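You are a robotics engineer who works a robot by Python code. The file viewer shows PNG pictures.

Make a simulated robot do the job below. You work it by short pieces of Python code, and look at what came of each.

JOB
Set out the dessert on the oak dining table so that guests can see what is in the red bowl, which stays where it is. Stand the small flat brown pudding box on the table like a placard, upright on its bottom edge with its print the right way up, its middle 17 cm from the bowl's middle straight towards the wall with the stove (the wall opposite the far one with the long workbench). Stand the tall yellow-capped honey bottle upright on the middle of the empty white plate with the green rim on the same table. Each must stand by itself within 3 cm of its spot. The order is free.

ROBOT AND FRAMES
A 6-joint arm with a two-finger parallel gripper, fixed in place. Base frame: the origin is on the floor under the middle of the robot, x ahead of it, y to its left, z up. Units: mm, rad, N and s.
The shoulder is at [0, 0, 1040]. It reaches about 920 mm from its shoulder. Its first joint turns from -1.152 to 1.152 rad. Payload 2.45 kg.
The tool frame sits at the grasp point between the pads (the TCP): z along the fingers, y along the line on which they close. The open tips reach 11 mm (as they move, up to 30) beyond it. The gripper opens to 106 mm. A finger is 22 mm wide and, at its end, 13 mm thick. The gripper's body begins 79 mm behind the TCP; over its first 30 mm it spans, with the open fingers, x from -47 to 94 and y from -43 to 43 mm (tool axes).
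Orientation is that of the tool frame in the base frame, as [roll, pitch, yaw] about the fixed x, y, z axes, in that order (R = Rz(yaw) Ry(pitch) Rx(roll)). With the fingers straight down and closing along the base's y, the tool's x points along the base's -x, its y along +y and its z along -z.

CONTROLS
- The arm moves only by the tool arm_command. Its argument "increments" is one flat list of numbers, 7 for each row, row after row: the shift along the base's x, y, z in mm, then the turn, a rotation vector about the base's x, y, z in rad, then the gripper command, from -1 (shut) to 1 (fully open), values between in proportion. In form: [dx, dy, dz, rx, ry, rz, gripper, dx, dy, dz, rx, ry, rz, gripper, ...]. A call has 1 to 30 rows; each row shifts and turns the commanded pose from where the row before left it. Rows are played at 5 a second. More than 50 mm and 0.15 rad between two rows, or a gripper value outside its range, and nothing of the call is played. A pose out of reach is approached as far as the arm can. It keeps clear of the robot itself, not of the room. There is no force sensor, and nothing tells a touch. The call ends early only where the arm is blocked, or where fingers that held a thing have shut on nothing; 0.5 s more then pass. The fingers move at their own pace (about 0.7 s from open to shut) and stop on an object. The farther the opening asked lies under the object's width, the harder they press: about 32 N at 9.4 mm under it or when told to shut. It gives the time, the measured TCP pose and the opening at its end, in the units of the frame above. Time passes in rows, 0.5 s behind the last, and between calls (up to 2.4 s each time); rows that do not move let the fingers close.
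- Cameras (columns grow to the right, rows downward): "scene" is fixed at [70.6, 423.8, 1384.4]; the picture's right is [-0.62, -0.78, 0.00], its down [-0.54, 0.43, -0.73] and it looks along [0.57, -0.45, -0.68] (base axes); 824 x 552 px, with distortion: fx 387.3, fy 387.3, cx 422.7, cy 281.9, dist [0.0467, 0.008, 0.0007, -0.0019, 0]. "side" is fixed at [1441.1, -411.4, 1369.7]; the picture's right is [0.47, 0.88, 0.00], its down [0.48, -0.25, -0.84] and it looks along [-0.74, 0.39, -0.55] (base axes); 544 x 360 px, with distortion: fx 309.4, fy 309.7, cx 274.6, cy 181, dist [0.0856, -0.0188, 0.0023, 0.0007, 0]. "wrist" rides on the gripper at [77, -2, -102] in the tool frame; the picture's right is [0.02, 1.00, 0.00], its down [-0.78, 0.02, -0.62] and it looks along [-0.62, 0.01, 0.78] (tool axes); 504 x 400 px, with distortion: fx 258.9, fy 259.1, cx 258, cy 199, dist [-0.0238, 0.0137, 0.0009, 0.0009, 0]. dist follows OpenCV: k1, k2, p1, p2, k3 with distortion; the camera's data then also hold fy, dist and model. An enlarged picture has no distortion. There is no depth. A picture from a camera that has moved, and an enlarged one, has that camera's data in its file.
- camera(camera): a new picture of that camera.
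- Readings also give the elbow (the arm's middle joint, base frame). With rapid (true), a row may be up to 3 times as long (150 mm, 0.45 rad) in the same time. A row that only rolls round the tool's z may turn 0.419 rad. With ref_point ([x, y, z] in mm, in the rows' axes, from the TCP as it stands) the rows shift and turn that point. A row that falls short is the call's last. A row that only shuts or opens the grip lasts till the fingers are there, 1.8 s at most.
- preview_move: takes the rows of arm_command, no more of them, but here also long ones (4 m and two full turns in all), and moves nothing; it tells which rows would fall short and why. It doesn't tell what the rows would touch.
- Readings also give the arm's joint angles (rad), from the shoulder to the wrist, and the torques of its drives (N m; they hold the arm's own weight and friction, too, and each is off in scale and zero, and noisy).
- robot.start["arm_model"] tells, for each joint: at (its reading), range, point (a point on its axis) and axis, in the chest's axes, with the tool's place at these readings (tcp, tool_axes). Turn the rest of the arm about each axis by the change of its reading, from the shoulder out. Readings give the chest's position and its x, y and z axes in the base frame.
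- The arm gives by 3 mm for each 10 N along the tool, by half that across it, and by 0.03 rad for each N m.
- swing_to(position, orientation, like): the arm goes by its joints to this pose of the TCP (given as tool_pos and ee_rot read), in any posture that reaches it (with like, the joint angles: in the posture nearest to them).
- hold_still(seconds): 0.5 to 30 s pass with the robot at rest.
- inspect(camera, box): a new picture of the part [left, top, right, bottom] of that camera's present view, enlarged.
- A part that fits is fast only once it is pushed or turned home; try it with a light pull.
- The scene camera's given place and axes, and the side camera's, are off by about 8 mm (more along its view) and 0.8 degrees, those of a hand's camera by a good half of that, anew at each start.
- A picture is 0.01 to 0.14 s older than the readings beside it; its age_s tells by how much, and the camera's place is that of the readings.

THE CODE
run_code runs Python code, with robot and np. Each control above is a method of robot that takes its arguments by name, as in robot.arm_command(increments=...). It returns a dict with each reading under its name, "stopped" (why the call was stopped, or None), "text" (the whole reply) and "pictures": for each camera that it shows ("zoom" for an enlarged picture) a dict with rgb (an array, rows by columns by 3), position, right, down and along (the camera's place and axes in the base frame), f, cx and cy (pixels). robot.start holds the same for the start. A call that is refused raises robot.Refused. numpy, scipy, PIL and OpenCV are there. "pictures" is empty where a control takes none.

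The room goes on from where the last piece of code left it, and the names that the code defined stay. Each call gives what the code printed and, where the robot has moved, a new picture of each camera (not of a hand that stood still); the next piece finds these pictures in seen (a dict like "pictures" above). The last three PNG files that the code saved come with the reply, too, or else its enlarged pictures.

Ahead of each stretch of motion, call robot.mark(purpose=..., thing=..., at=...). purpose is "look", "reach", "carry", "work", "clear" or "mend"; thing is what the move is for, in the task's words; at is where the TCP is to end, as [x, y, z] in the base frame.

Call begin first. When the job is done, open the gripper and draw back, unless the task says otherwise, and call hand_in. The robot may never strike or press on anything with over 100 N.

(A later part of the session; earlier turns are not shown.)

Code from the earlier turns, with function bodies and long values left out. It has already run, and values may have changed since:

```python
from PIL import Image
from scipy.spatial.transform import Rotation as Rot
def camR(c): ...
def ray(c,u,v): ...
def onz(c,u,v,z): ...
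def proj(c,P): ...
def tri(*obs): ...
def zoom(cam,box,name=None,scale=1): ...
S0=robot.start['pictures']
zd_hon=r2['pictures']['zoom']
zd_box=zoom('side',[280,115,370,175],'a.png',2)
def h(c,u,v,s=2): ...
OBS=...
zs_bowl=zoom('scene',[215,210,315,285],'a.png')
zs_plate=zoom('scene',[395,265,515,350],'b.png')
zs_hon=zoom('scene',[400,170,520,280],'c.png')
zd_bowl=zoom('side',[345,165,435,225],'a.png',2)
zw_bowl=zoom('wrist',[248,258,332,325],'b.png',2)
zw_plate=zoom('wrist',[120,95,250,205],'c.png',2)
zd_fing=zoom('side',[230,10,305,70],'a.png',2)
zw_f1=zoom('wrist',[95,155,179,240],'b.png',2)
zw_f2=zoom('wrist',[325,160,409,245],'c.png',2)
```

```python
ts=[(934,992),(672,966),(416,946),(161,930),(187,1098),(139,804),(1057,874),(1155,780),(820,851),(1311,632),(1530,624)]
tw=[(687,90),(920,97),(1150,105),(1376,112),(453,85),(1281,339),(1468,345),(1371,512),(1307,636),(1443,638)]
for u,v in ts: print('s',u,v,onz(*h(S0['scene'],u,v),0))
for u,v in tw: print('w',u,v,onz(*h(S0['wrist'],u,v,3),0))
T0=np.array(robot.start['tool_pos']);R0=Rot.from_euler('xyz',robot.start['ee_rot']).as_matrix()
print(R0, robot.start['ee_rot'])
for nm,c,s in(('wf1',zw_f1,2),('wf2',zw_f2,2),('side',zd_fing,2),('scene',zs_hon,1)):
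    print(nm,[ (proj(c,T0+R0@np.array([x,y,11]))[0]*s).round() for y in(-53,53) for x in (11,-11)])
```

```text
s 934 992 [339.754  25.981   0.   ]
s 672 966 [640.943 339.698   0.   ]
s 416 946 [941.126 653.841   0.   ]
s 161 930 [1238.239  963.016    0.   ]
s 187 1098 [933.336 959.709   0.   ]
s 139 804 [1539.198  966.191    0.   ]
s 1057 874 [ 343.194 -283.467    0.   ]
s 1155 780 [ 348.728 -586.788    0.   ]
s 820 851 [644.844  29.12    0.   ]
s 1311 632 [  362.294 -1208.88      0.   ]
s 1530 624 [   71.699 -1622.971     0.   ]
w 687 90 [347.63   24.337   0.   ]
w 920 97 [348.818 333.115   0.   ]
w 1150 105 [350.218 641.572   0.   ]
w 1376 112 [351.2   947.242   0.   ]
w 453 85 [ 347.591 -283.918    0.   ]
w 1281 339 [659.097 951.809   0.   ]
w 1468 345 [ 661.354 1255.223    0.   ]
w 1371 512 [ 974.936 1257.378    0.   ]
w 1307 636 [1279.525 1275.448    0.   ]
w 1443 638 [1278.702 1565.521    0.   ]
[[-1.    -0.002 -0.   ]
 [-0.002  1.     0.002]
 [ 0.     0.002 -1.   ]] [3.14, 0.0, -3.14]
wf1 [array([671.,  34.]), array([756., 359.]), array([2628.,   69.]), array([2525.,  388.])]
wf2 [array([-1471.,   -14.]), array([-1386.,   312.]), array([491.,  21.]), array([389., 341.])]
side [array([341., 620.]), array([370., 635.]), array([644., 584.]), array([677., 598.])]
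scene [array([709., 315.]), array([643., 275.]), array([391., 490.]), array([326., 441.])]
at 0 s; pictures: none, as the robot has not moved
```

```python
from scipy.optimize import least_squares
def green_inner(z,seed,n=48,skip=None):
    im=z['rgb'].astype(float); g=im[...,1]-0.5*(im[...,0]+im[...,2])
    pts=[]
    for a in np.linspace(0,2*np.pi,n,endpoint=False):
        t=np.arange(5,400,0.25); u=seed[0]+t*np.cos(a); v=seed[1]+t*np.sin(a)
        ok=(u>0)&(v>0)&(u<im.shape[1]-1)&(v<im.shape[0]-1);u=u[ok];v=v[ok]
        from scipy.ndimage import map_coordinates as mc
        gg=mc(g,[v,u],order=1); 
        i=np.nonzero(gg>25)[0]
        if len(i)==0: continue
        i=i[0]; pk=gg[i:i+14].max(); 
        if pk<35: continue
        j=np.nonzero(gg[max(0,i-8):i+14]>(pk+5)/2)[0][0]+max(0,i-8)
        if skip and skip(u[j],v[j]): continue
        pts.append((u[j],v[j]))
    return pts
PL={'scene':(zs_plate,green_inner(zs_plate,(405,288))),
    'wrist':(zw_plate,green_inner(zw_plate,(256,207),skip=lambda u,v:u<150 and v>255)),
    'side':(zd_hon,green_inner(zd_hon,(330,124),skip=lambda u,v:u<262 or v>178))}
print({k:len(v[1]) for k,v in PL.items()})
def hh(l,s=2): return [((u+.5)/s-.5,(v+.5)/s-.5) for u,v in l]
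BW={'scene':(zs_bowl,[(150,277),(162,241),(222,177),(312,130),(420,108),(520,114),(590,149),(616,195),(153,303),(183,343),(270,375),(380,373),(480,345),(560,296),(603,250)]),
 'side':(zd_bowl,hh([(229,283),(262,219),(340,180),(450,168),(560,178),(680,215),(780,279),(838,365),(822,432),(740,489),(640,506),(520,498),(400,461),(300,404),(245,340)])),
 'wrist':(zw_bowl,hh([(197,500),(215,560),(285,617),(380,650),(480,659),(600,647),(700,617),(790,548),(821,475),(790,405),(700,349),(600,326),(500,322),(400,340),(300,380),(225,435)]))}
def corr(c,p,kind,Rt=None):
    # p: 3 shift, 3 rotvec; wrist: in camera's own axes
    c=dict(c); R=camR(c)
    c['position']=np.array(c['position'])+R.T@p[:3]
    R2=Rot.from_rotvec(p[3:6]).as_matrix()@R
    c['right'],c['down'],c['along']=R2
    return c
def kind(c):
    p=np.array(c['position'])
    if np.linalg.norm(p-S0['scene']['position'])<1: return 'scene'
    if np.linalg.norm(p-S0['side']['position'])<1: return 'side'
    return 'wrist'
init=dict(scene=np.zeros(6),side=np.zeros(6),wrist=np.zeros(6),tile=[345,25,305,0],box=[522,240,0,85,70,30],tz=[755],
 plate=[490,-60,775,85],bowl=[920,240,820,78],vcap=[523,300,885],hcap=[690,-200,920],tip=[11,53,11],dj=[12,62,-22],pj=[12,62,-50],tool=np.zeros(6))
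FO=[('tip',1,-1,h(zw_f1,618,130),3),('tip',-1,-1,h(zw_f1,706,447),3),('tip',1,1,h(zw_f2,388,122),3),('tip',-1,1,h(zw_f2,296,437),3),
('tip',1,1,h(zd_fing,668,586),1),('tip',-1,1,h(zd_fing,701,600),1),('tip',-1,-1,h(zd_fing,393,639),1),('tip',1,-1,(zs_hon,696,327),2),('tip',-1,-1,(zs_hon,631,290),2),
('dj',1,-1,h(zw_f1,115,464),3),('dj',1,1,h(zw_f2,858,469),3),('dj',1,1,(zs_hon,355,423),1),('dj',1,-1,(zs_hon,752,207),1),('pj',1,1,(zs_hon,358,300),1),('pj',1,-1,(zs_hon,779,88),1),
('dj',-1,-1,h(zd_fing,351,536),1),('pj',-1,-1,h(zd_fing,344,420),1),('dj',-1,1,h(zd_fing,736,491),1),('pj',-1,1,h(zd_fing,741,381),1),
('pj',1,-1,h(S0['wrist'],133,803,3),4),('pj',1,1,h(S0['wrist'],1352,820,3),4)]
OBS['hcap']=[(zd_hon,211,79),(zs_hon,392,89)]
def boxpt(P,k):
    x,y,a,w,hh_,t=P['box']; sx={'L':1,'R':-1}[k[1]]; sy={'T':-1,'B':1}[k[0]]
    d=Rot.from_rotvec([0,0,a]).apply([sx*w/2,sy*hh_/2,0])
    return np.array([x,y,P['tz'][0]+(0 if k.endswith('l') else t)])+d
TO=[]
for o in [h(S0['scene'],u,v) for u,v in ts[:-1]]+[h(S0['wrist'],u,v,3) for u,v in tw]:
    q=onz(*o,0); TO.append((o,round((q[0]-345)/305),round((q[1]-25)/308)))
EXTRA=[]
def unpack(x):
    P={};i=0
    for k,v in init.items(): P[k]=x[i:i+len(v)];i+=len(v)
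    return P
def fix(c,P=None):
    P=P or FIT; return corr(c,P[kind(c)],kind(c))
def rp(P,o,X,sig=1):
    c,u,v=o; sc=S0[kind(c)]['f']/c['f']
    return list((proj(fix(c,P),X)[0]-[u,v])*sc/(0.25*sig))
def rcirc(P,c,pts,cir,sig=1.):
    c2=fix(c,P)
    return [(np.linalg.norm(onz(c2,u,v,cir[2])[:2]-cir[:2])-cir[3])/sig for u,v in pts]
def res(x):
    P=unpack(x);r=[]
    for k,s in(('scene',1),('side',1),('wrist',.55)):
        r+=list(P[k][:3]/(np.array([5,5,8])*s))+list(P[k][3:]/(0.009*s))
    r+=list(P['tool'][:3]/0.7)+list(P['tool'][3:]/0.003)
    for k,os_ in OBS.items():
        X=P[k] if k in P else boxpt(P,k)
        for o in os_: r+=rp(P,o,X,1.5)
    for o,i,j in TO:
        x0,y0,p,a=P['tile']; X=np.array([x0,y0,0])+Rot.from_rotvec([0,0,a]).apply([i*p,j*p,0]); r+=rp(P,o,X,2.5)
    for k,sx,sy,o,s in FO:
        X=T0+P['tool'][:3]+Rot.from_rotvec(P['tool'][3:]).apply(R0@(P[k]*[sx,sy,1])); r+=rp(P,o,X,s)
    r+=list((P['tip']-[11,53,11])/1.0)
    for c,pts in PL.values(): r+=rcirc(P,c,pts[::2],P['plate'],1.)
    for c,pts in BW.values(): r+=rcirc(P,c,pts,P['bowl'],1.5)
    for f in EXTRA: r+=f(P)
    return np.array(r)
def solve():
    global FIT
    x0=np.concatenate([np.array(v,float) for v in init.values()])
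    s=least_squares(res,x0,loss='soft_l1',f_scale=2,x_scale='jac')
    FIT=unpack(s.x); sd=unpack(np.sqrt(np.diag(np.linalg.inv(s.jac.T@s.jac))))
    for k in FIT: print(k,FIT[k],'+-',sd[k]); init[k]=FIT[k].copy()
    print('rms',np.sqrt(np.mean(s.fun**2)),'max',np.abs(s.fun).max(),np.nonzero(np.abs(s.fun)>3))
    return s
s=solve()
```

```text
{'scene': 48, 'wrist': 44, 'side': 31}
scene [ -3.65   -0.323 -11.8    -0.006  -0.007  -0.016] +- [1.449 1.285 2.623 0.002 0.002 0.002]
side [ 0.615  0.844 -1.31  -0.     0.007 -0.002] +- [3.628 2.953 4.907 0.002 0.003 0.002]
wrist [ 3.388 -4.748 -5.006 -0.002 -0.005  0.002] +- [0.781 0.928 1.378 0.002 0.002 0.002]
tile [341.065  28.932 310.09    0.002] +- [2.466 2.338 0.541 0.003]
box [518.39  239.392   0.003  83.058  70.502  27.071] +- [1.277 1.232 0.005 0.679 0.534 0.723]
tz [758.711] +- [1.812]
plate [479.071  10.571 772.034  82.699] +- [1.218 1.074 1.695 0.357]
bowl [908.952 251.834 818.728  74.801] +- [2.479 1.943 1.706 0.377]
vcap [521.401 301.224 885.456] +- [1.634 1.407 1.867]
hcap [ 651.487 -146.684  934.199] +- [2.198 1.921 1.618]
tip [11.382 53.658 11.151] +- [0.235 0.386 0.957]
dj [ 12.515  65.968 -19.788] +- [0.489 0.427 1.098]
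pj [ 12.563  66.817 -51.965] +- [0.532 0.457 1.124]
tool [ 0.233 -0.272 -0.074 -0.     0.    -0.   ] +- [0.699 0.696 0.686 0.002 0.003 0.003]
rms 0.5865662794528678 max 4.443481927027915 (array([106]),)
at 0 s; pictures: none, as the robot has not moved
```

```python
def onaxis(c,u,v,xy):
    # nearest point of the ray to a vertical axis: gives height and radius
    o,r=ray(fix(c),u,v); t=np.dot(np.array(xy)-o[:2],r[:2])/np.dot(r[:2],r[:2]); p=o+t*r
    return round(p[2],1), round(float(np.linalg.norm(p[:2]-xy)),1)
hx=FIT['hcap'][:2]; vx=FIT['vcap'][:2]
for uv in [(186,82),(236,78),(188,106),(237,102),(183,160),(251,155),(185,180),(255,175),(196,287),(259,281)]: print('honey',uv,onaxis(zd_hon,*uv,hx))
for uv in [(527,110),(631,110),(488,250),(645,255),(477,390),(632,400),(622,465)]: print('van',uv,onaxis(*h(zd_box,*uv),vx))
for z in (760,763,766,769): print(z,np.linalg.norm(onz(fix(zd_hon),229,303,z)[:2]-hx),np.linalg.norm(onz(fix(zs_hon),395,400,z)[:2]-hx))
# camera housing in tool frame
for u,v in [(1088,355),(1120,397),(1178,358),(1152,315),(1140,300),(1100,280)]:
    o,r=ray(*h(fix(S0['scene']),u,v)); print([ (R0.T@(o+r*(T0[1]+yy-o[1])/r[1]-T0)).round() for yy in (20,0,-20)])
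def Rtool(az,tilt):
    # fingers lean by tilt from straight down, toward azimuth az; camera on the trailing side
    return Rot.from_rotvec([0,0,az]).as_matrix()@Rot.from_rotvec([0,-tilt,0]).as_matrix()@np.diag([-1.,1,-1])
th=np.radians(48)
Rpick=Rtool(-np.pi/2+FIT['box'][2],-th); Rplace=Rtool(0,np.pi/2-th)
print(Rpick,Rplace)
def longrows(poses,p,R,g=1):
    rows=[]
    for q,Q in poses:
        rows+=list(np.array(q,float)-p)+list(Rot.from_matrix(Q@R.T).as_rotvec())+[g]; p,R=np.array(q,float),Q
    return [float(a) for a in rows]
Rh=Rtool(-0.2,np.radians(35))
plan=[([518,165,845],Rpick),([518,225,787],Rpick),([530,190,860],Rpick),([725,215,870],Rplace),([725,252,808],Rplace),([670,230,890],Rplace),([590,-135,950],Rh),([642,-145,865],Rh),([642,-145,910],Rh),([470,12,910],Rh),([470,12,862],Rh),([400,26,965],Rh)]
r=robot.preview_move(increments=longrows(plan,T0,R0)); print(r['text'])
```

```text
honey (186, 82) (np.float64(934.2), 17.8)
honey (236, 78) (np.float64(934.2), 15.4)
honey (188, 106) (np.float64(916.0), 18.2)
honey (237, 102) (np.float64(916.0), 14.8)
honey (183, 160) (np.float64(874.4), 25.3)
honey (251, 155) (np.float64(873.7), 21.4)
honey (185, 180) (np.float64(858.2), 25.5)
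honey (255, 175) (np.float64(857.2), 23.1)
honey (196, 287) (np.float64(765.9), 25.9)
honey (259, 281) (np.float64(765.6), 20.2)
van (527, 110) (np.float64(887.3), 17.7)
van (631, 110) (np.float64(889.6), 16.0)
van (488, 250) (np.float64(836.4), 26.7)
van (645, 255) (np.float64(838.5), 25.5)
van (477, 390) (np.float64(783.6), 26.6)
van (632, 400) (np.float64(784.2), 26.3)
van (622, 465) (np.float64(758.9), 25.2)
760 16.54769609856678 17.1950485847338
763 20.514893383048445 20.370927834602423
766 24.501214151056043 23.742853606938155
769 28.498634690888597 27.238114573242893
[array([  77.,   20., -121.]), array([  64.,    0., -109.]), array([ 52., -20., -97.])]
[array([  96.,   20., -109.]), array([ 85.,   0., -96.]), array([ 74., -20., -84.])]
[array([ 116.,   20., -135.]), array([ 106.,    0., -124.]), array([  96.,  -20., -113.])]
[array([ 100.,   20., -147.]), array([  90.,    0., -137.]), array([  79.,  -20., -127.])]
[array([  94.,   20., -150.]), array([  82.,    0., -141.]), array([  71.,  -20., -131.])]
[array([  74.,   20., -152.]), array([  62.,    0., -143.]), array([  49.,  -20., -133.])]
[[-0.002  1.    -0.003]
 [ 0.669  0.003  0.743]
 [ 0.743  0.    -0.669]] [[-0.743  0.     0.669]
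 [ 0.     1.     0.   ]
 [-0.669  0.    -0.743]]
every row is in reach
at 0 s; pictures: scene, wrist, side
```

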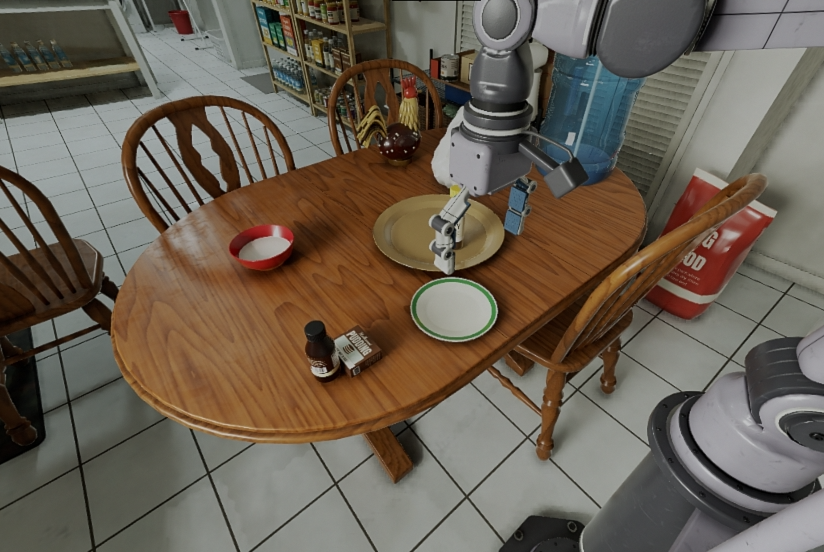

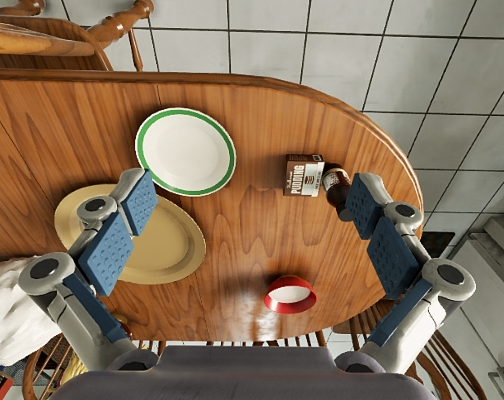

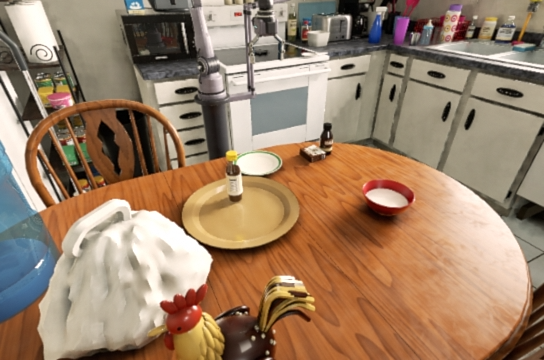

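```python
from scipy.special import comb
CMD=dict(p=T0.copy(),R=R0.copy(),g=1.0)
def bez(ctrl,s):
    n=len(ctrl)-1; return sum(comb(n,i)*s**i*(1-s)**(n-i)*np.array(c,float) for i,c in enumerate(ctrl))
def sstep(s,a,b):
    t=np.clip((s-a)/(b-a),0,1); return t if (a==0 and b==1) else t*t*(3-2*t)
def path(ctrl,R=None,g=None,v=35,w=0.13,rr=(0,1),gr=(0,1),ramp=(2.5,3),start=None):
    st=start or CMD
    p0,Ra,g0=st['p'],st['R'],st['g']; R=Ra if R is None else R; g=g0 if g is None else g
    rv=Rot.from_matrix(R@Ra.T).as_rotvec(); C=[p0]+list(ctrl)
    ss=np.linspace(0,1,401); P=np.array([bez(C,s) for s in ss]); A=np.array([sstep(s,*rr) for s in ss])*np.linalg.norm(rv)
    cost=np.r_[0,np.cumsum(np.maximum(np.linalg.norm(np.diff(P,axis=0),axis=1)/v,np.diff(A)/w)+1e-9)]
    n=int(np.ceil(cost[-1]+sum(ramp)/2)); t=np.linspace(0,n,1000)
    vel=np.minimum(1,np.minimum(t/ramp[0],(n-t)/ramp[1])); u=np.r_[0,np.cumsum((vel[1:]+vel[:-1])/2)];u/=u[-1]
    out=[]
    for k in range(1,n+1):
        s=np.interp(np.interp(k,t,u)*cost[-1],cost,ss)
        out.append((bez(C,s),Rot.from_rotvec(rv*sstep(s,*rr)).as_matrix()@Ra,g0+(g-g0)*sstep(s,*gr)))
    return out
def torows(ps):
    p,R=CMD['p'],CMD['R'];rows=[]
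    for q,Q,g in ps:
        rows+=list(q-p)+list(Rot.from_matrix(Q@R.T).as_rotvec())+[g];p,R=q,Q
    return [float(a) for a in rows]
def pose(r): return np.array(r['tool_pos']),Rot.from_euler('xyz',r['ee_rot']).as_matrix()
def go(ps):
    global LAST
    r=robot.arm_command(increments=torows(ps)); LAST=r
    CMD.update(p=ps[-1][0].copy(),R=ps[-1][1].copy(),g=ps[-1][2])
    p,R=pose(r); print(r['text']); print('stopped',r['stopped'],'rows',len(ps),'err',p-CMD['p'],Rot.from_matrix(R@CMD['R'].T).as_rotvec())
    return r
Pg=np.array([518.4,230,787.])
pre=Pg-65*Rpick[:,2]
ps=path([pre-90*Rpick[:,2],pre],Rpick)
pv=robot.preview_move(increments=torows(ps)); print(len(ps),pv['text'])
if 'every row is in reach' in pv['text']:
    robot.mark(purpose='reach',thing='pudding box',at=Pg.tolist())
    rA=go(ps)
```

```text
17 every row is in reach
time: 3.8
tool_pos: [517.8, 180.4, 829.7]
ee_rot: [-3.141, -0.838, 1.573]
gripper_width: 106.0
joint angles: [-0.024, 0.96, 0.0, 2.539, 0.838, 1.555, 1.587]
joint torques: [-0.24, -16.87, 0.09, -6.01, 1.05, -0.11, 0.02]
elbow: [252.8, 6.4, 1215.4]
joints allow a turn about the tool's z of: [1.396, -4.538]
chest position: [-0.4, 0.4, 1039.5]
chest axes: [[1.0, 0.0, 0.0], [0.0, 1.0, 0.0], [0.0, 0.0, 1.0]]
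stopped None rows 17 err [-0.769 -1.296 -0.793] [ 0.     0.    -0.001]
at 4 s; pictures: scene, wrist, side
```

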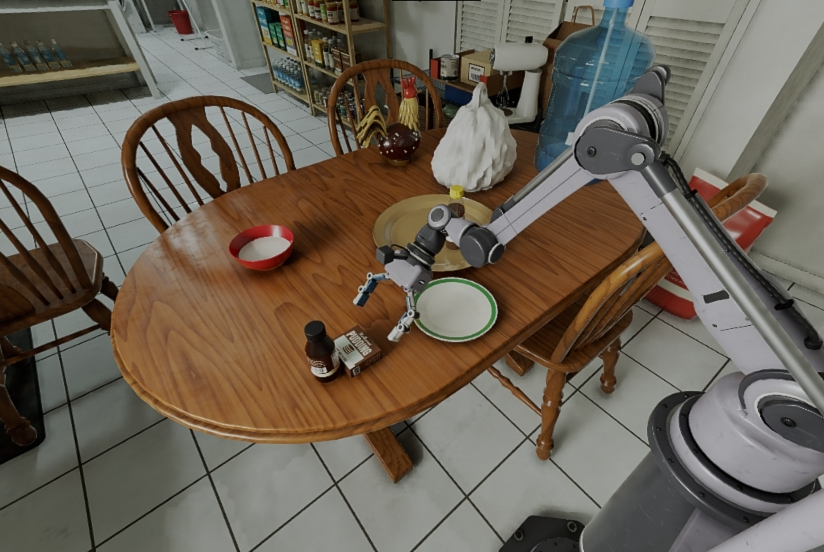

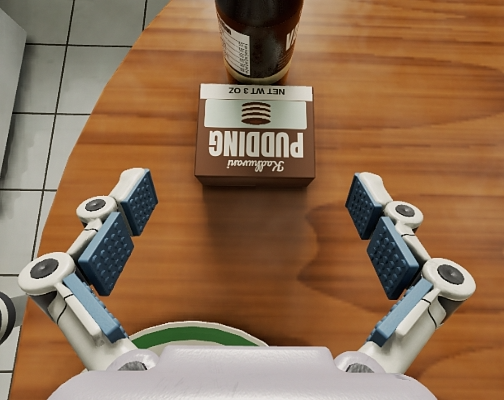

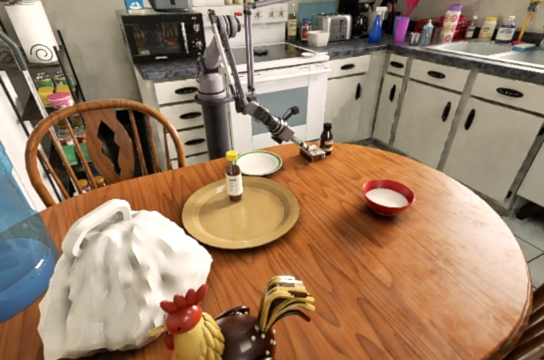

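```python
zwA=zoom('wrist',[180,70,330,195],'a.png',2)
zsA=zoom('scene',[335,225,475,350],'b.png',2)
zdA=zoom('side',[255,98,345,168],'c.png',2)
for k in ['TL','TR','BL','BR','TLl','TRl']: print(k,(proj(fix(zwA),boxpt(FIT,k))[0]+.5)*2-.5)
rr_=robot.camera(camera='wrist'); print(rr_.keys(), rr_['text'], rr_['pictures']['wrist']['position'], zwA['position'])
```

```text
TL [853.174 711.608]
TR [110.746 698.408]
BL [841.067 136.849]
BR [143.91  120.006]
TLl [806.908 760.07 ]
TRl [159.487 748.914]
dict_keys(['stopped', 'text', 'taken', 'pictures']) taken [516.9 157.6 957.3] [516.9 157.6 957.3]
at 4 s; pictures: a.png, b.png, c.png
```

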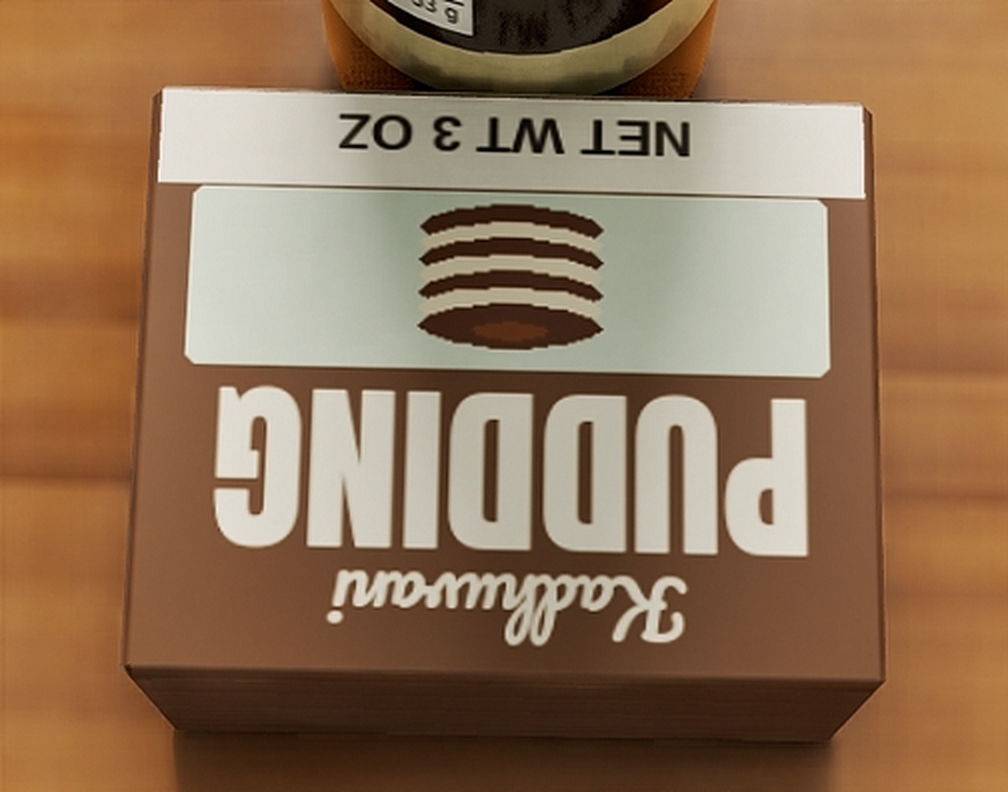

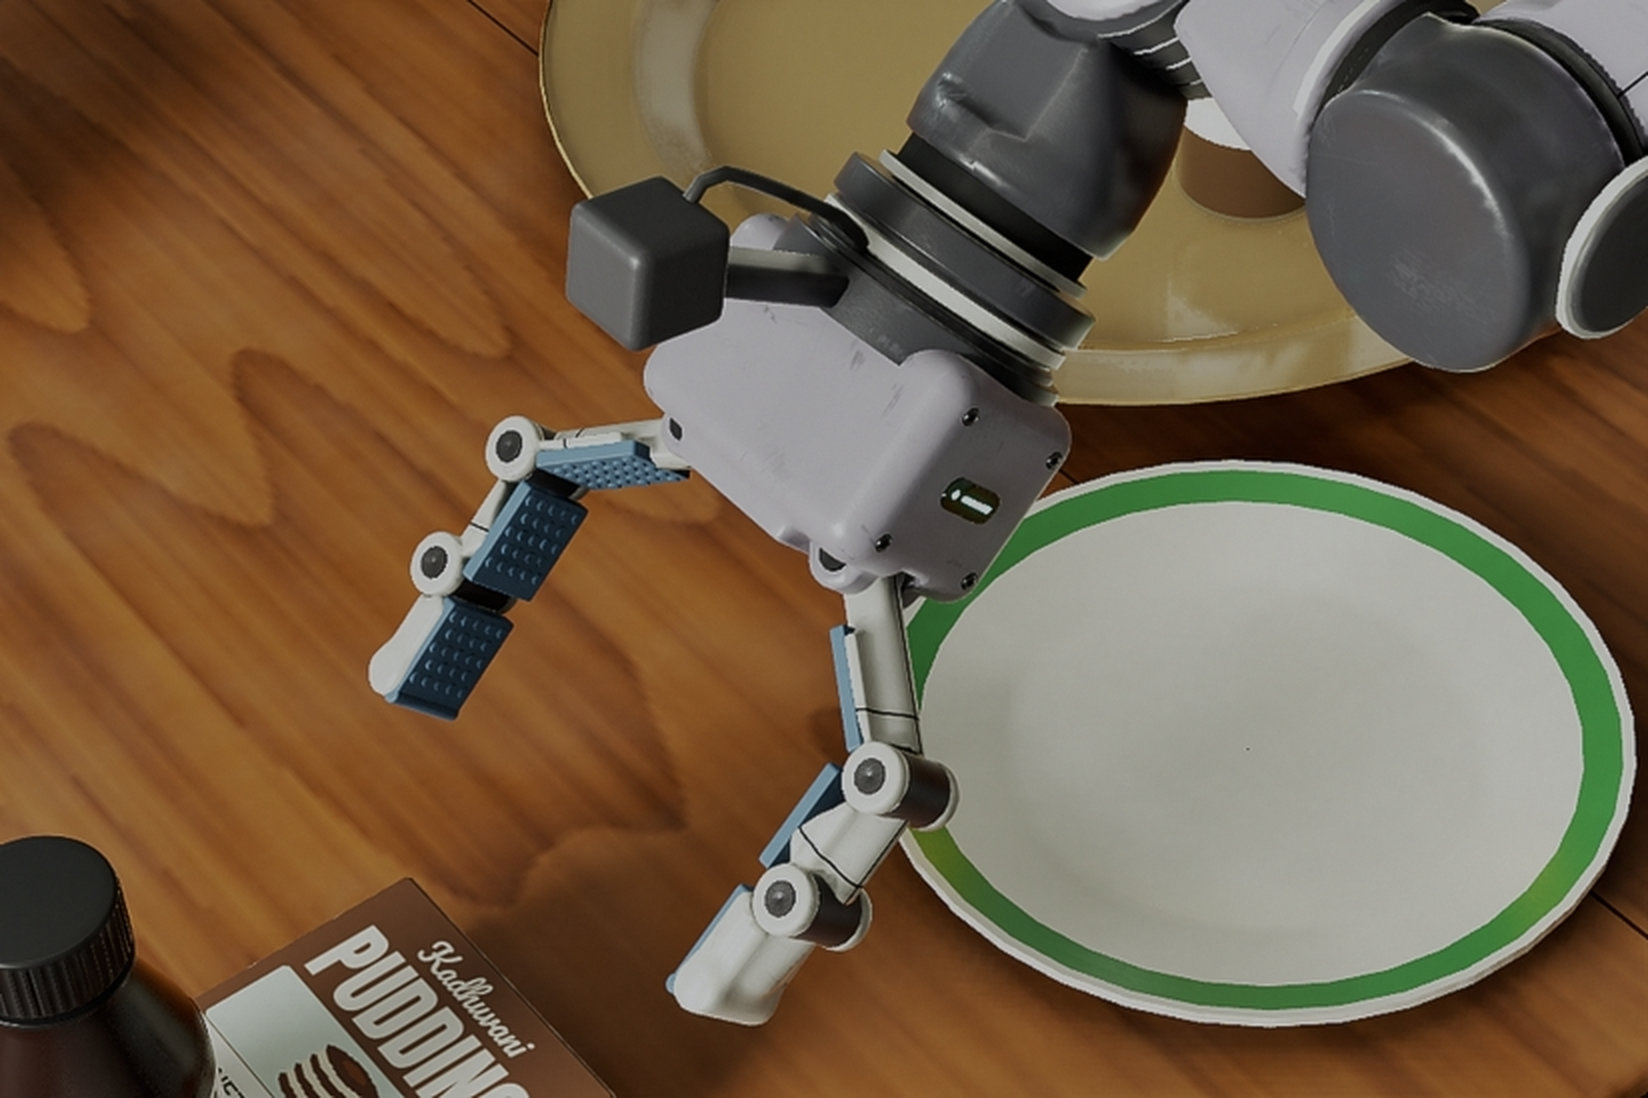

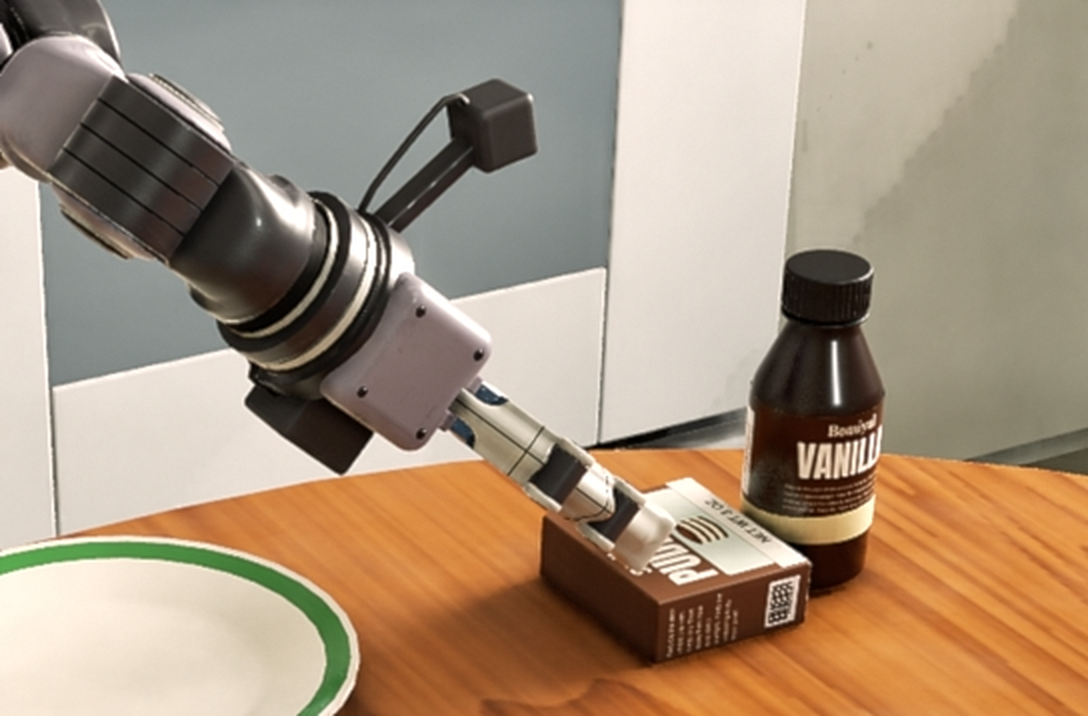

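```python
for k,uv in dict(TL=(884,682),TR=(125,665),BL=(870,103),BR=(155,88),TLl=(831,742),TRl=(177,729)).items(): OBS[k].append(h(zwA,*uv))
TA,RA=pose(rA)
init['toolA']=np.zeros(3)
FA=[('dj',1,1,h(zsA,435,562),1),('pj',1,1,h(zsA,509,446),1),('dj',1,-1,h(zsA,780,899),1),('pj',1,-1,h(zsA,870,776),1),('tip',-1,1,h(zsA,456,720),2),('tip',1,1,h(zsA,393,704),2)]
def exA(P):
    r=list(P['toolA']/0.7)
    for k,sx,sy,o,s in FA: r+=rp(P,o,TA+P['toolA']+RA@(P[k]*[sx,sy,1]),s)
    return r
EXTRA.append(exA)
s=solve()
Pc,e=tri(h(fix(zsA),647,262),h(fix(zdA),493,125)); print('cam housing centre',RA.T@(Pc-TA),e)
for uv in [(676,430),(831,560)]:
    o,r=ray(*h(fix(zsA),*uv)); o=RA.T@(o-TA); r=RA.T@r; print('pivot',o+r*(12.5-o[0])/r[0])
```

```text
scene [ -3.781  -2.408 -10.842  -0.006  -0.006  -0.016] +- [1.208 1.145 1.734 0.001 0.002 0.002]
side [ 2.029  0.342 -2.657 -0.     0.007 -0.001] +- [3.369 2.659 2.735 0.002 0.003 0.002]
wrist [ 2.996 -2.529 -4.325 -0.001 -0.006  0.003] +- [0.65  0.603 1.302 0.001 0.002 0.002]
tile [344.487  29.326 310.441   0.003] +- [1.626 1.923 0.466 0.002]
box [520.639 239.502   0.005  83.565  70.261  28.204] +- [0.515 0.681 0.003 0.463 0.405 0.589]
tz [759.715] +- [1.191]
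plate [481.337  10.864 773.505  82.607] +- [0.639 0.632 1.192 0.233]
bowl [910.675 252.2   820.501  74.772] +- [1.295 1.193 1.293 0.289]
vcap [523.332 301.109 886.981] +- [1.246 0.883 1.653]
hcap [ 653.581 -146.2    935.468] +- [1.634 1.453 1.463]
tip [11.343 53.565 10.153] +- [0.227 0.298 0.932]
dj [ 12.695  65.677 -20.925] +- [0.435 0.272 0.991]
pj [ 12.812  66.503 -53.002] +- [0.469 0.292 0.989]
tool [ 2.268 -0.448  0.06  -0.001  0.    -0.001] +- [0.692 0.523 0.59  0.002 0.003 0.002]
toolA [1.321 0.163 0.743] +- [0.693 0.572 0.726]
rms 0.6595657940360728 max 4.559756959496099 (array([ 18, 118]),)
cam housing centre [  85.636    0.191 -116.606] [0.12527587791173847, 0.12527587791166234]
pivot [ 12.5    30.718 -81.229]
pivot [ 12.5   -24.616 -82.024]
at 4 s; pictures: none, as the robot has not moved
```

```python
Pg=np.array([520.6,230.3,787.8])
robot.mark(purpose='reach',thing='pudding box',at=Pg.tolist())
ps=path([Pg],v=22,ramp=(1.5,2.5))
ps+=[(Pg,Rpick,1.0),(Pg,Rpick,-1.0)]
rB=go(ps)
zwB=zoom('wrist',[140,70,370,270],'a.png',2)
zsB=zoom('scene',[295,280,425,390],'b.png',1)
zdB=zoom('side',[265,105,355,175],'c.png',2)
```

```text
time: 6.1
tool_pos: [520.5, 229.7, 787.7]
ee_rot: [-3.141, -0.84, 1.573]
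gripper_width: 83.5
joint angles: [-0.119, 1.082, 0.0, 2.601, 0.836, 1.485, 1.648]
joint torques: [0.04, -16.15, 0.05, -5.26, 0.64, -0.01, 0.02]
elbow: [279.0, 30.2, 1186.6]
joints allow a turn about the tool's z of: [1.222, -4.538]
chest position: [-0.4, 0.4, 1039.5]
chest axes: [[1.0, 0.0, 0.0], [0.0, 1.0, 0.0], [0.0, 0.0, 1.0]]
stopped None rows 7 err [-0.1 -0.6 -0.1] [ 0.002  0.    -0.001]
at 6 s; pictures: scene, wrist, side, a.png, b.png, c.png
```

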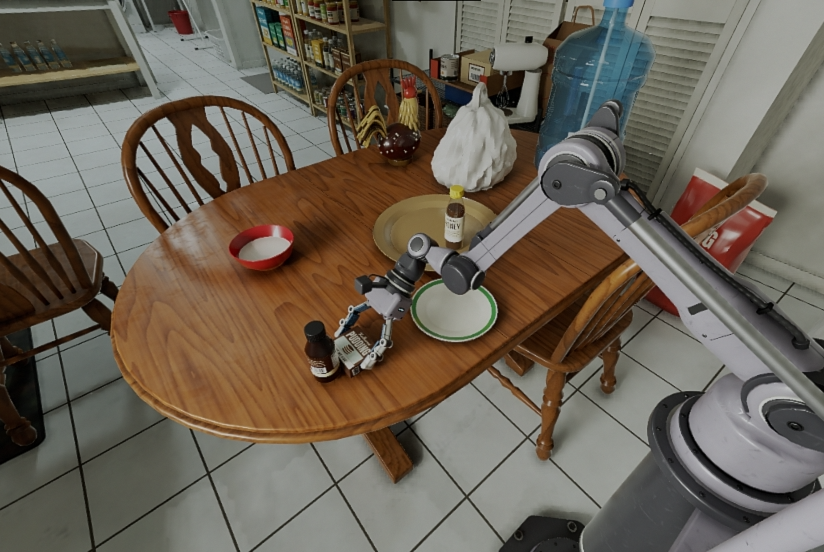

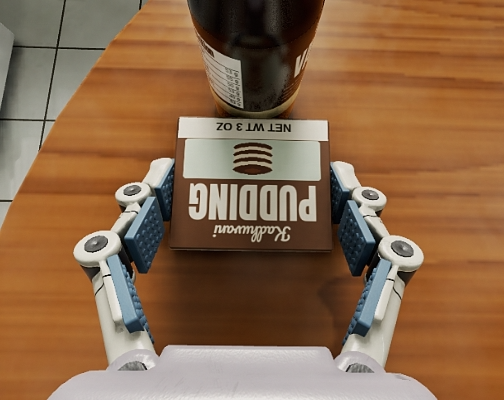

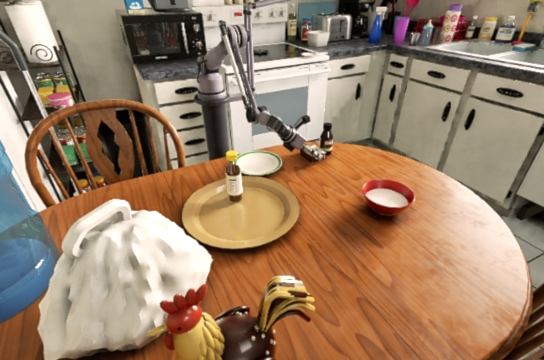

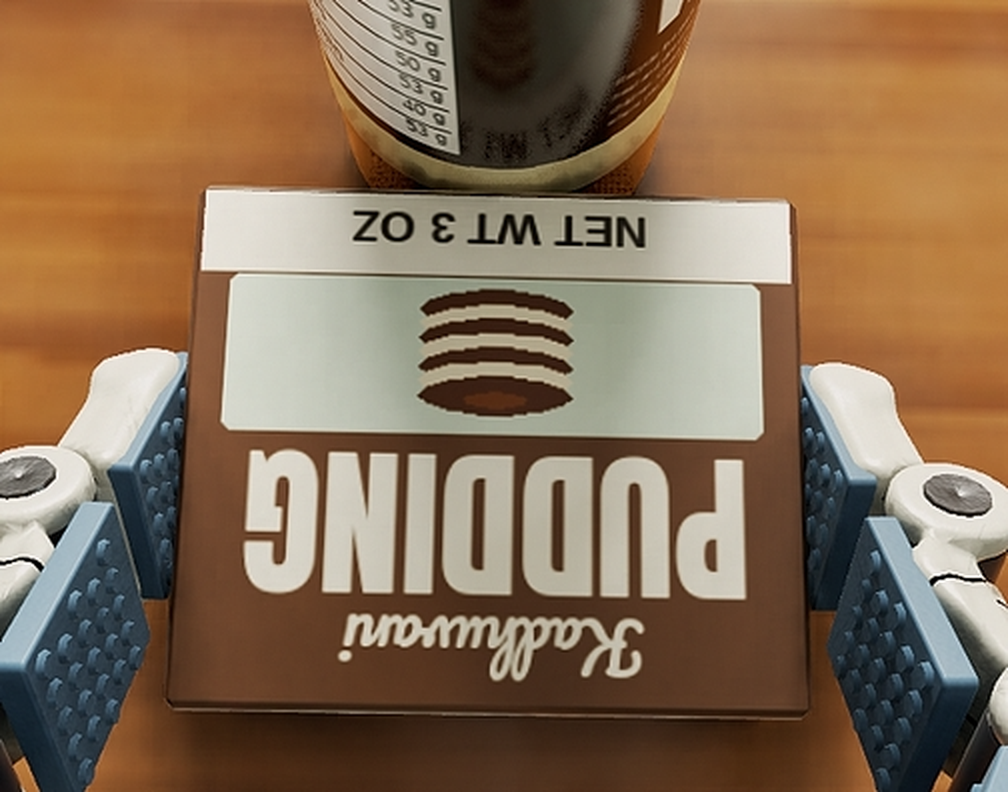

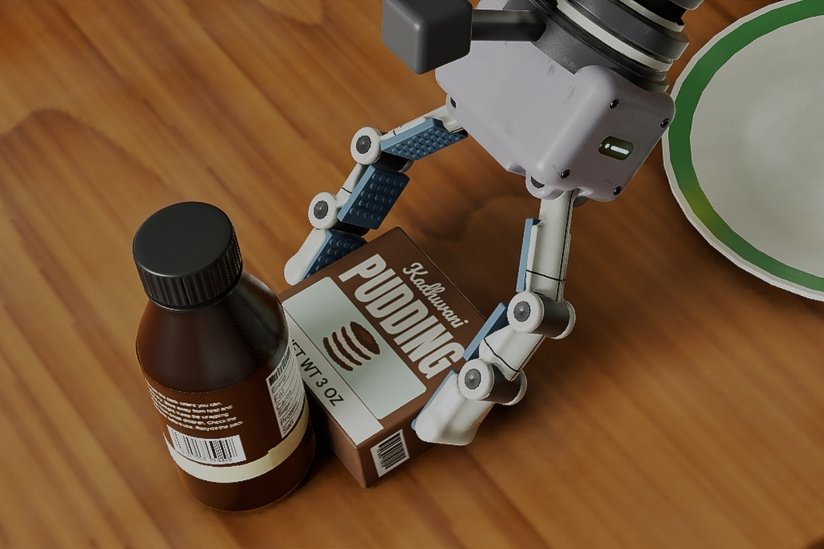

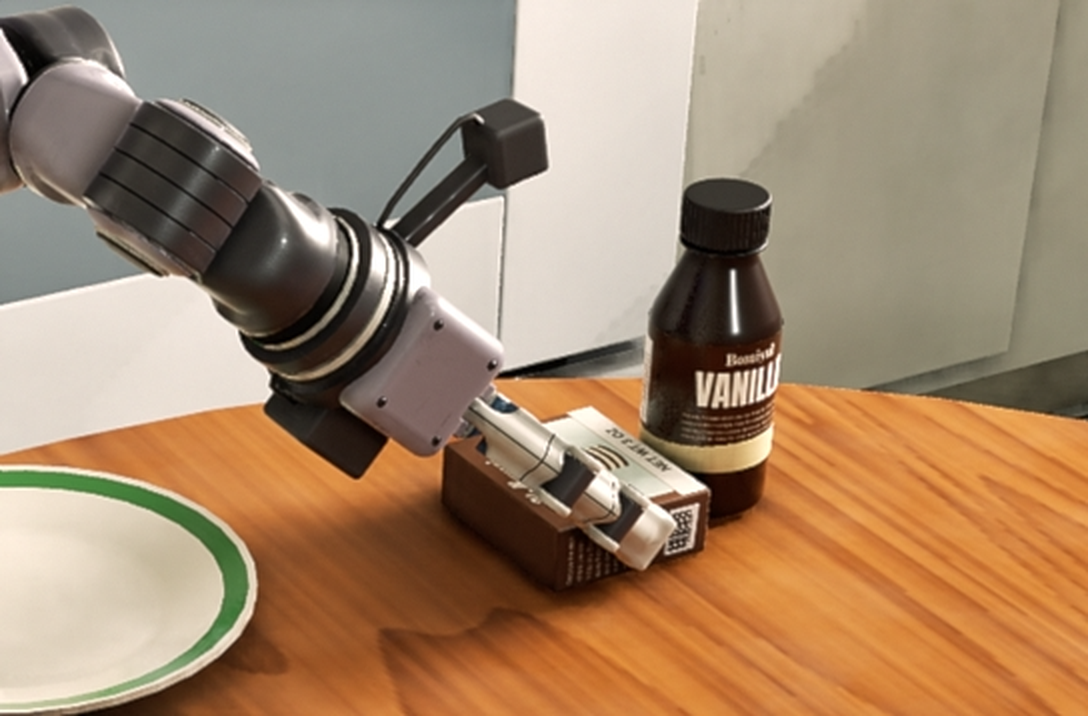

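```python
zsH=zoom('scene',[410,172,500,262],'a.png',2)
TB,RB=pose(rB)
for k,uv in dict(TL=(809,716),TR=(166,708),BL=(796,200),BR=(201,185)).items():
    print(k,onz(*h(fix(zwB),*uv),FIT['tz'][0]+FIT['box'][5]),boxpt(FIT,k))
BT={k+l:RB.T@(boxpt(FIT,k+l)-TB) for k in('TL','TR','BL','BR') for l in('','l')}
bc=np.mean(list(BT.values()),axis=0)
Rplace=Rtool(0,np.pi/2-0.840)
for k in BT: print(k,Rplace@BT[k])
tgt=np.array([FIT['bowl'][0]-170,FIT['bowl'][1]-0.5,FIT['tz'][0]+FIT['box'][4]/2])
Pp=tgt-Rplace@bc; print(tgt,Pp)
def cyl(p,xy,r,ztop):
    d=np.linalg.norm(p[:2]-xy)-r; e=p[2]-ztop
    return np.hypot(max(d,0),max(e,0)) if max(d,e)>0 else max(d,e)
def clear(ps,held=()):
    parts=[('cam',[86,0,-117],23),('body',[0,0,-100],55),('neck',[0,0,-160],40),('wr',[0,0,-226],55),('f1',[0,62,-45],18),('f2',[0,-62,-45],18),('t1',[0,55,10],15),('t2',[0,-55,10],15)]+[('held',q,0) for q in held]
    obs=dict(van=(FIT['vcap'][:2],27,888),bowl=(FIT['bowl'][:2],76,821),hon=(FIT['hcap'][:2],25,936),table=(np.array([700,0]),2000,760))
    for on,o in obs.items():
        print(on,min((round(cyl(p+R@np.array(q),*o)-r),n,i) for i,(p,R,g) in enumerate(ps) for n,q,r in parts))
above=Pp+[0,0,18]
ps=path([Pg+[0,-28,75],Pp+[-30,-60,100],above+[0,0,45],above],Rplace,rr=(0.06,0.92),v=30,w=0.125)
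print(len(ps)); clear(ps,BT.values()); clear(ps[3:],BT.values())
for p,R,g in ps: print(p.round(),round(min((p+R@q)[2] for q in BT.values())),round(min(cyl(p+R@q,FIT['vcap'][:2],26,888) for q in list(BT.values())+[(BT['BL']+BT['BR'])/2,(BT['BLl']+BT['BRl'])/2])))
print(robot.preview_move(increments=torows(ps))['text'])
```

```text
TL [562.42  203.601 787.919] [562.591 204.574 787.919]
TR [481.325 202.966 787.919] [479.028 204.168 787.919]
BL [562.558 273.751 787.919] [562.25  274.835 787.919]
BR [480.586 273.313 787.919] [478.686 274.429 787.919]
TL [-0.236 42.025 25.237]
TLl [27.969 42.036 25.237]
TR [ -0.203 -41.54   25.422]
TRl [ 28.002 -41.529  25.422]
BL [ -0.236  41.869 -45.024]
BLl [ 27.969  41.88  -45.024]
BR [ -0.203 -41.695 -44.839]
BRl [ 28.002 -41.684 -44.839]
[740.675 251.7   794.845] [726.792 251.529 804.647]
22
van (21, 'held', 0)
bowl (85, 'held', 20)
hon (156, 'wr', 2)
table (5, 'held', 0)
van (23, 'held', 0)
bowl (85, 'held', 17)
hon (162, 'wr', 0)
table (18, 'held', 18)
[521. 228. 793.] 765 2
[526. 223. 809.] 780 8
[542. 216. 829.] 798 18
[559. 212. 843.] 805 24
[575. 211. 851.] 809 29
[588. 210. 858.] 810 37
[601. 210. 862.] 811 46
[614. 211. 866.] 811 56
[625. 212. 869.] 810 67
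[636. 213. 871.] 810 78
[647. 215. 872.] 810 90
[657. 217. 873.] 810 102
[667. 219. 873.] 810 115
[676. 222. 872.] 810 125
[685. 225. 871.] 810 135
[693. 228. 869.] 810 145
[701. 232. 866.] 809 154
[709. 236. 861.] 808 161
[717. 241. 854.] 805 168
[724. 248. 841.] 796 175
[727. 251. 827.] 782 177
[727. 252. 823.] 778 177
every row is in reach
at 6 s; pictures: scene, wrist, side, a.png
```

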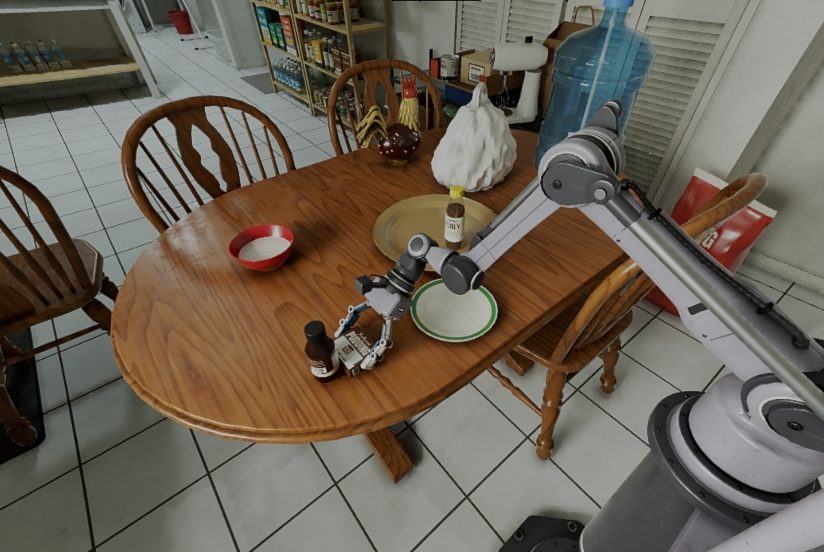

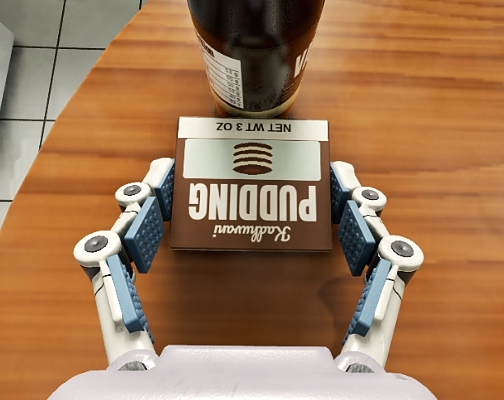

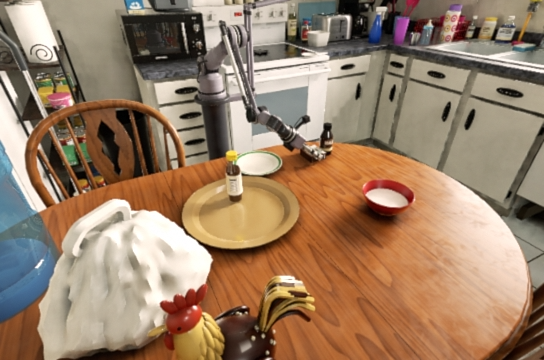

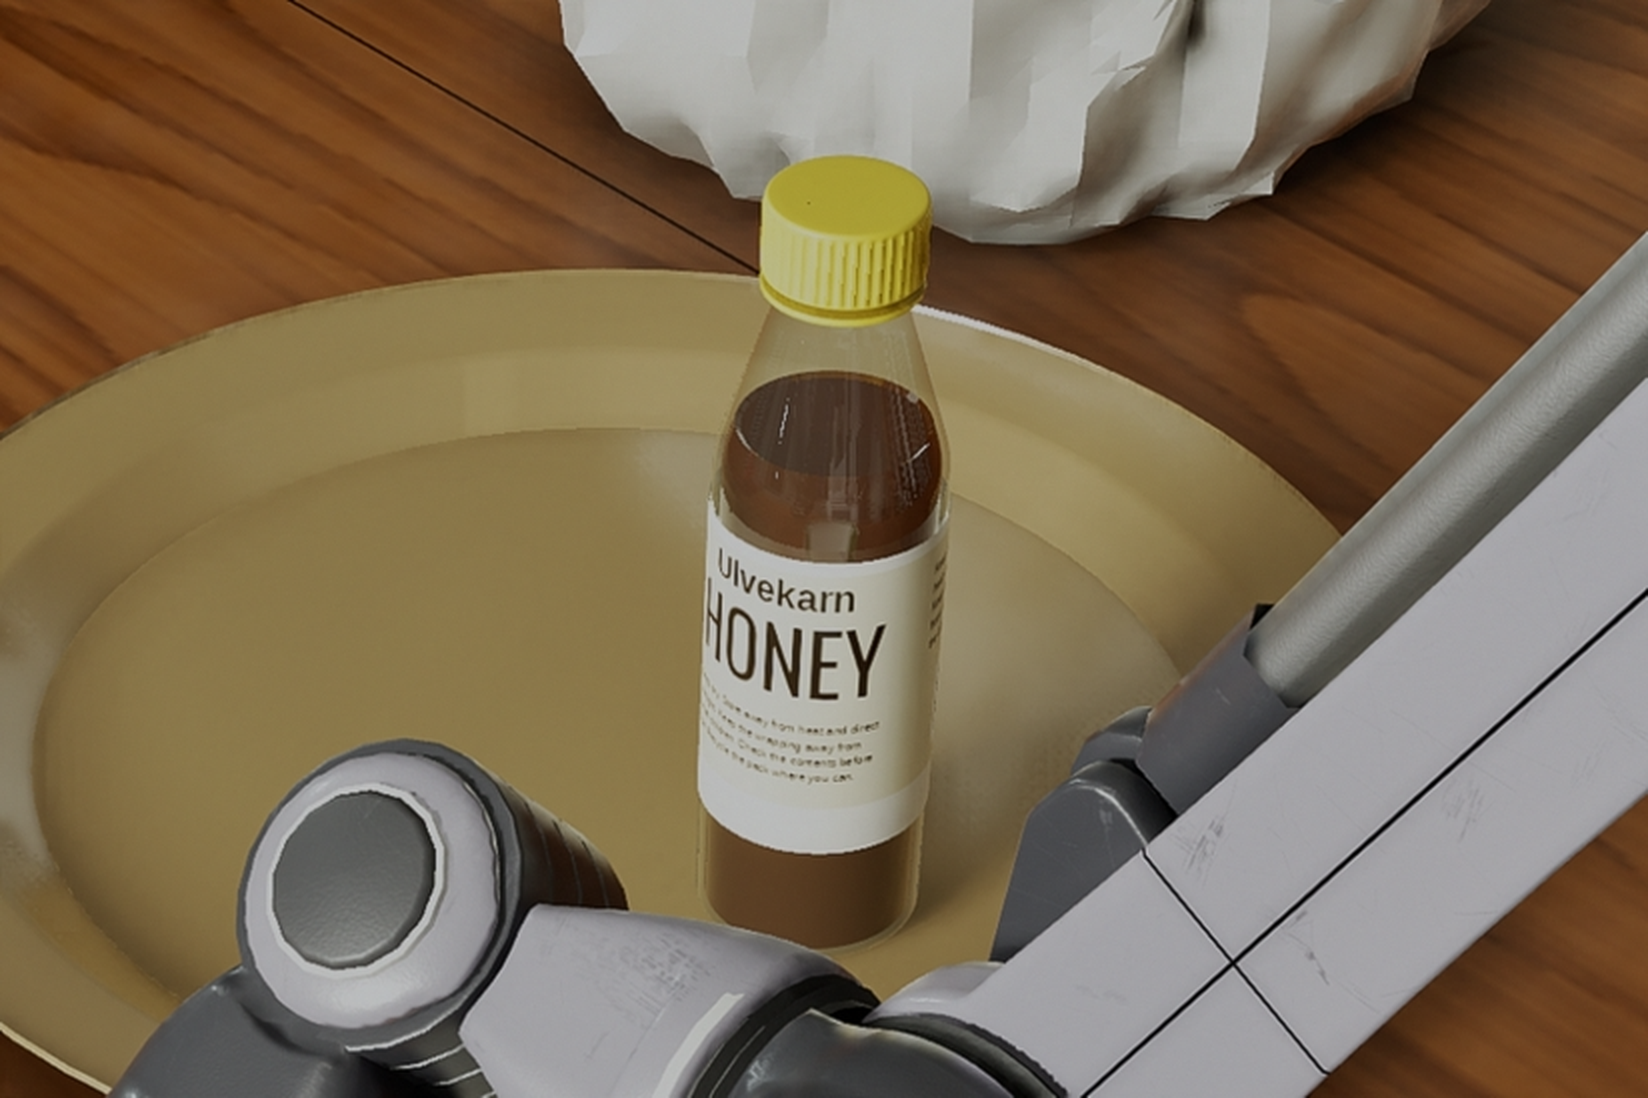

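```python
above=Pp+[0,0,14]
ps=path([Pg+[0,-42,72],Pp+[-30,-55,100],above+[0,0,48],above],Rplace,rr=(0.06,0.92),v=30,w=0.125)
clear(ps,BT.values())
robot.mark(purpose='carry',thing='pudding box',at=Pp.tolist())
rC=go(ps)
zwC=zoom('wrist',[140,70,370,270],'a.png',2)
zsC=zoom('scene',[235,215,365,325],'b.png',2)
zdC=zoom('side',[315,135,415,215],'c.png',2)
```

```text
van (22, 'held', 0)
bowl (85, 'held', 20)
hon (151, 'wr', 2)
table (5, 'held', 0)
time: 7.7
tool_pos: [574.1, 204.9, 849.8]
ee_rot: [2.943, -0.622, 1.896]
gripper_width: 0.8
joint angles: [-0.119, 0.969, 0.0, 2.276, 0.648, 1.494, 1.405]
joint torques: [-0.17, -18.17, 0.13, -7.33, 0.88, -0.23, 0.07]
elbow: [254.6, 32.4, 1217.1]
joints allow a turn about the tool's z of: [1.571, -4.363]
chest position: [-0.4, 0.4, 1039.5]
chest axes: [[1.0, 0.0, 0.0], [0.0, 1.0, 0.0], [0.0, 0.0, 1.0]]
stopped in row 6: the held thing left the tool; the commanded pose is now the measured one
stopped stopped in row 6: the held thing left the tool; the commanded pose is now the measured one rows 22 err [-152.692  -46.629   31.153] [ 1.015  1.025 -1.025]
at 8 s; pictures: scene, wrist, side, a.png, b.png, c.png
```

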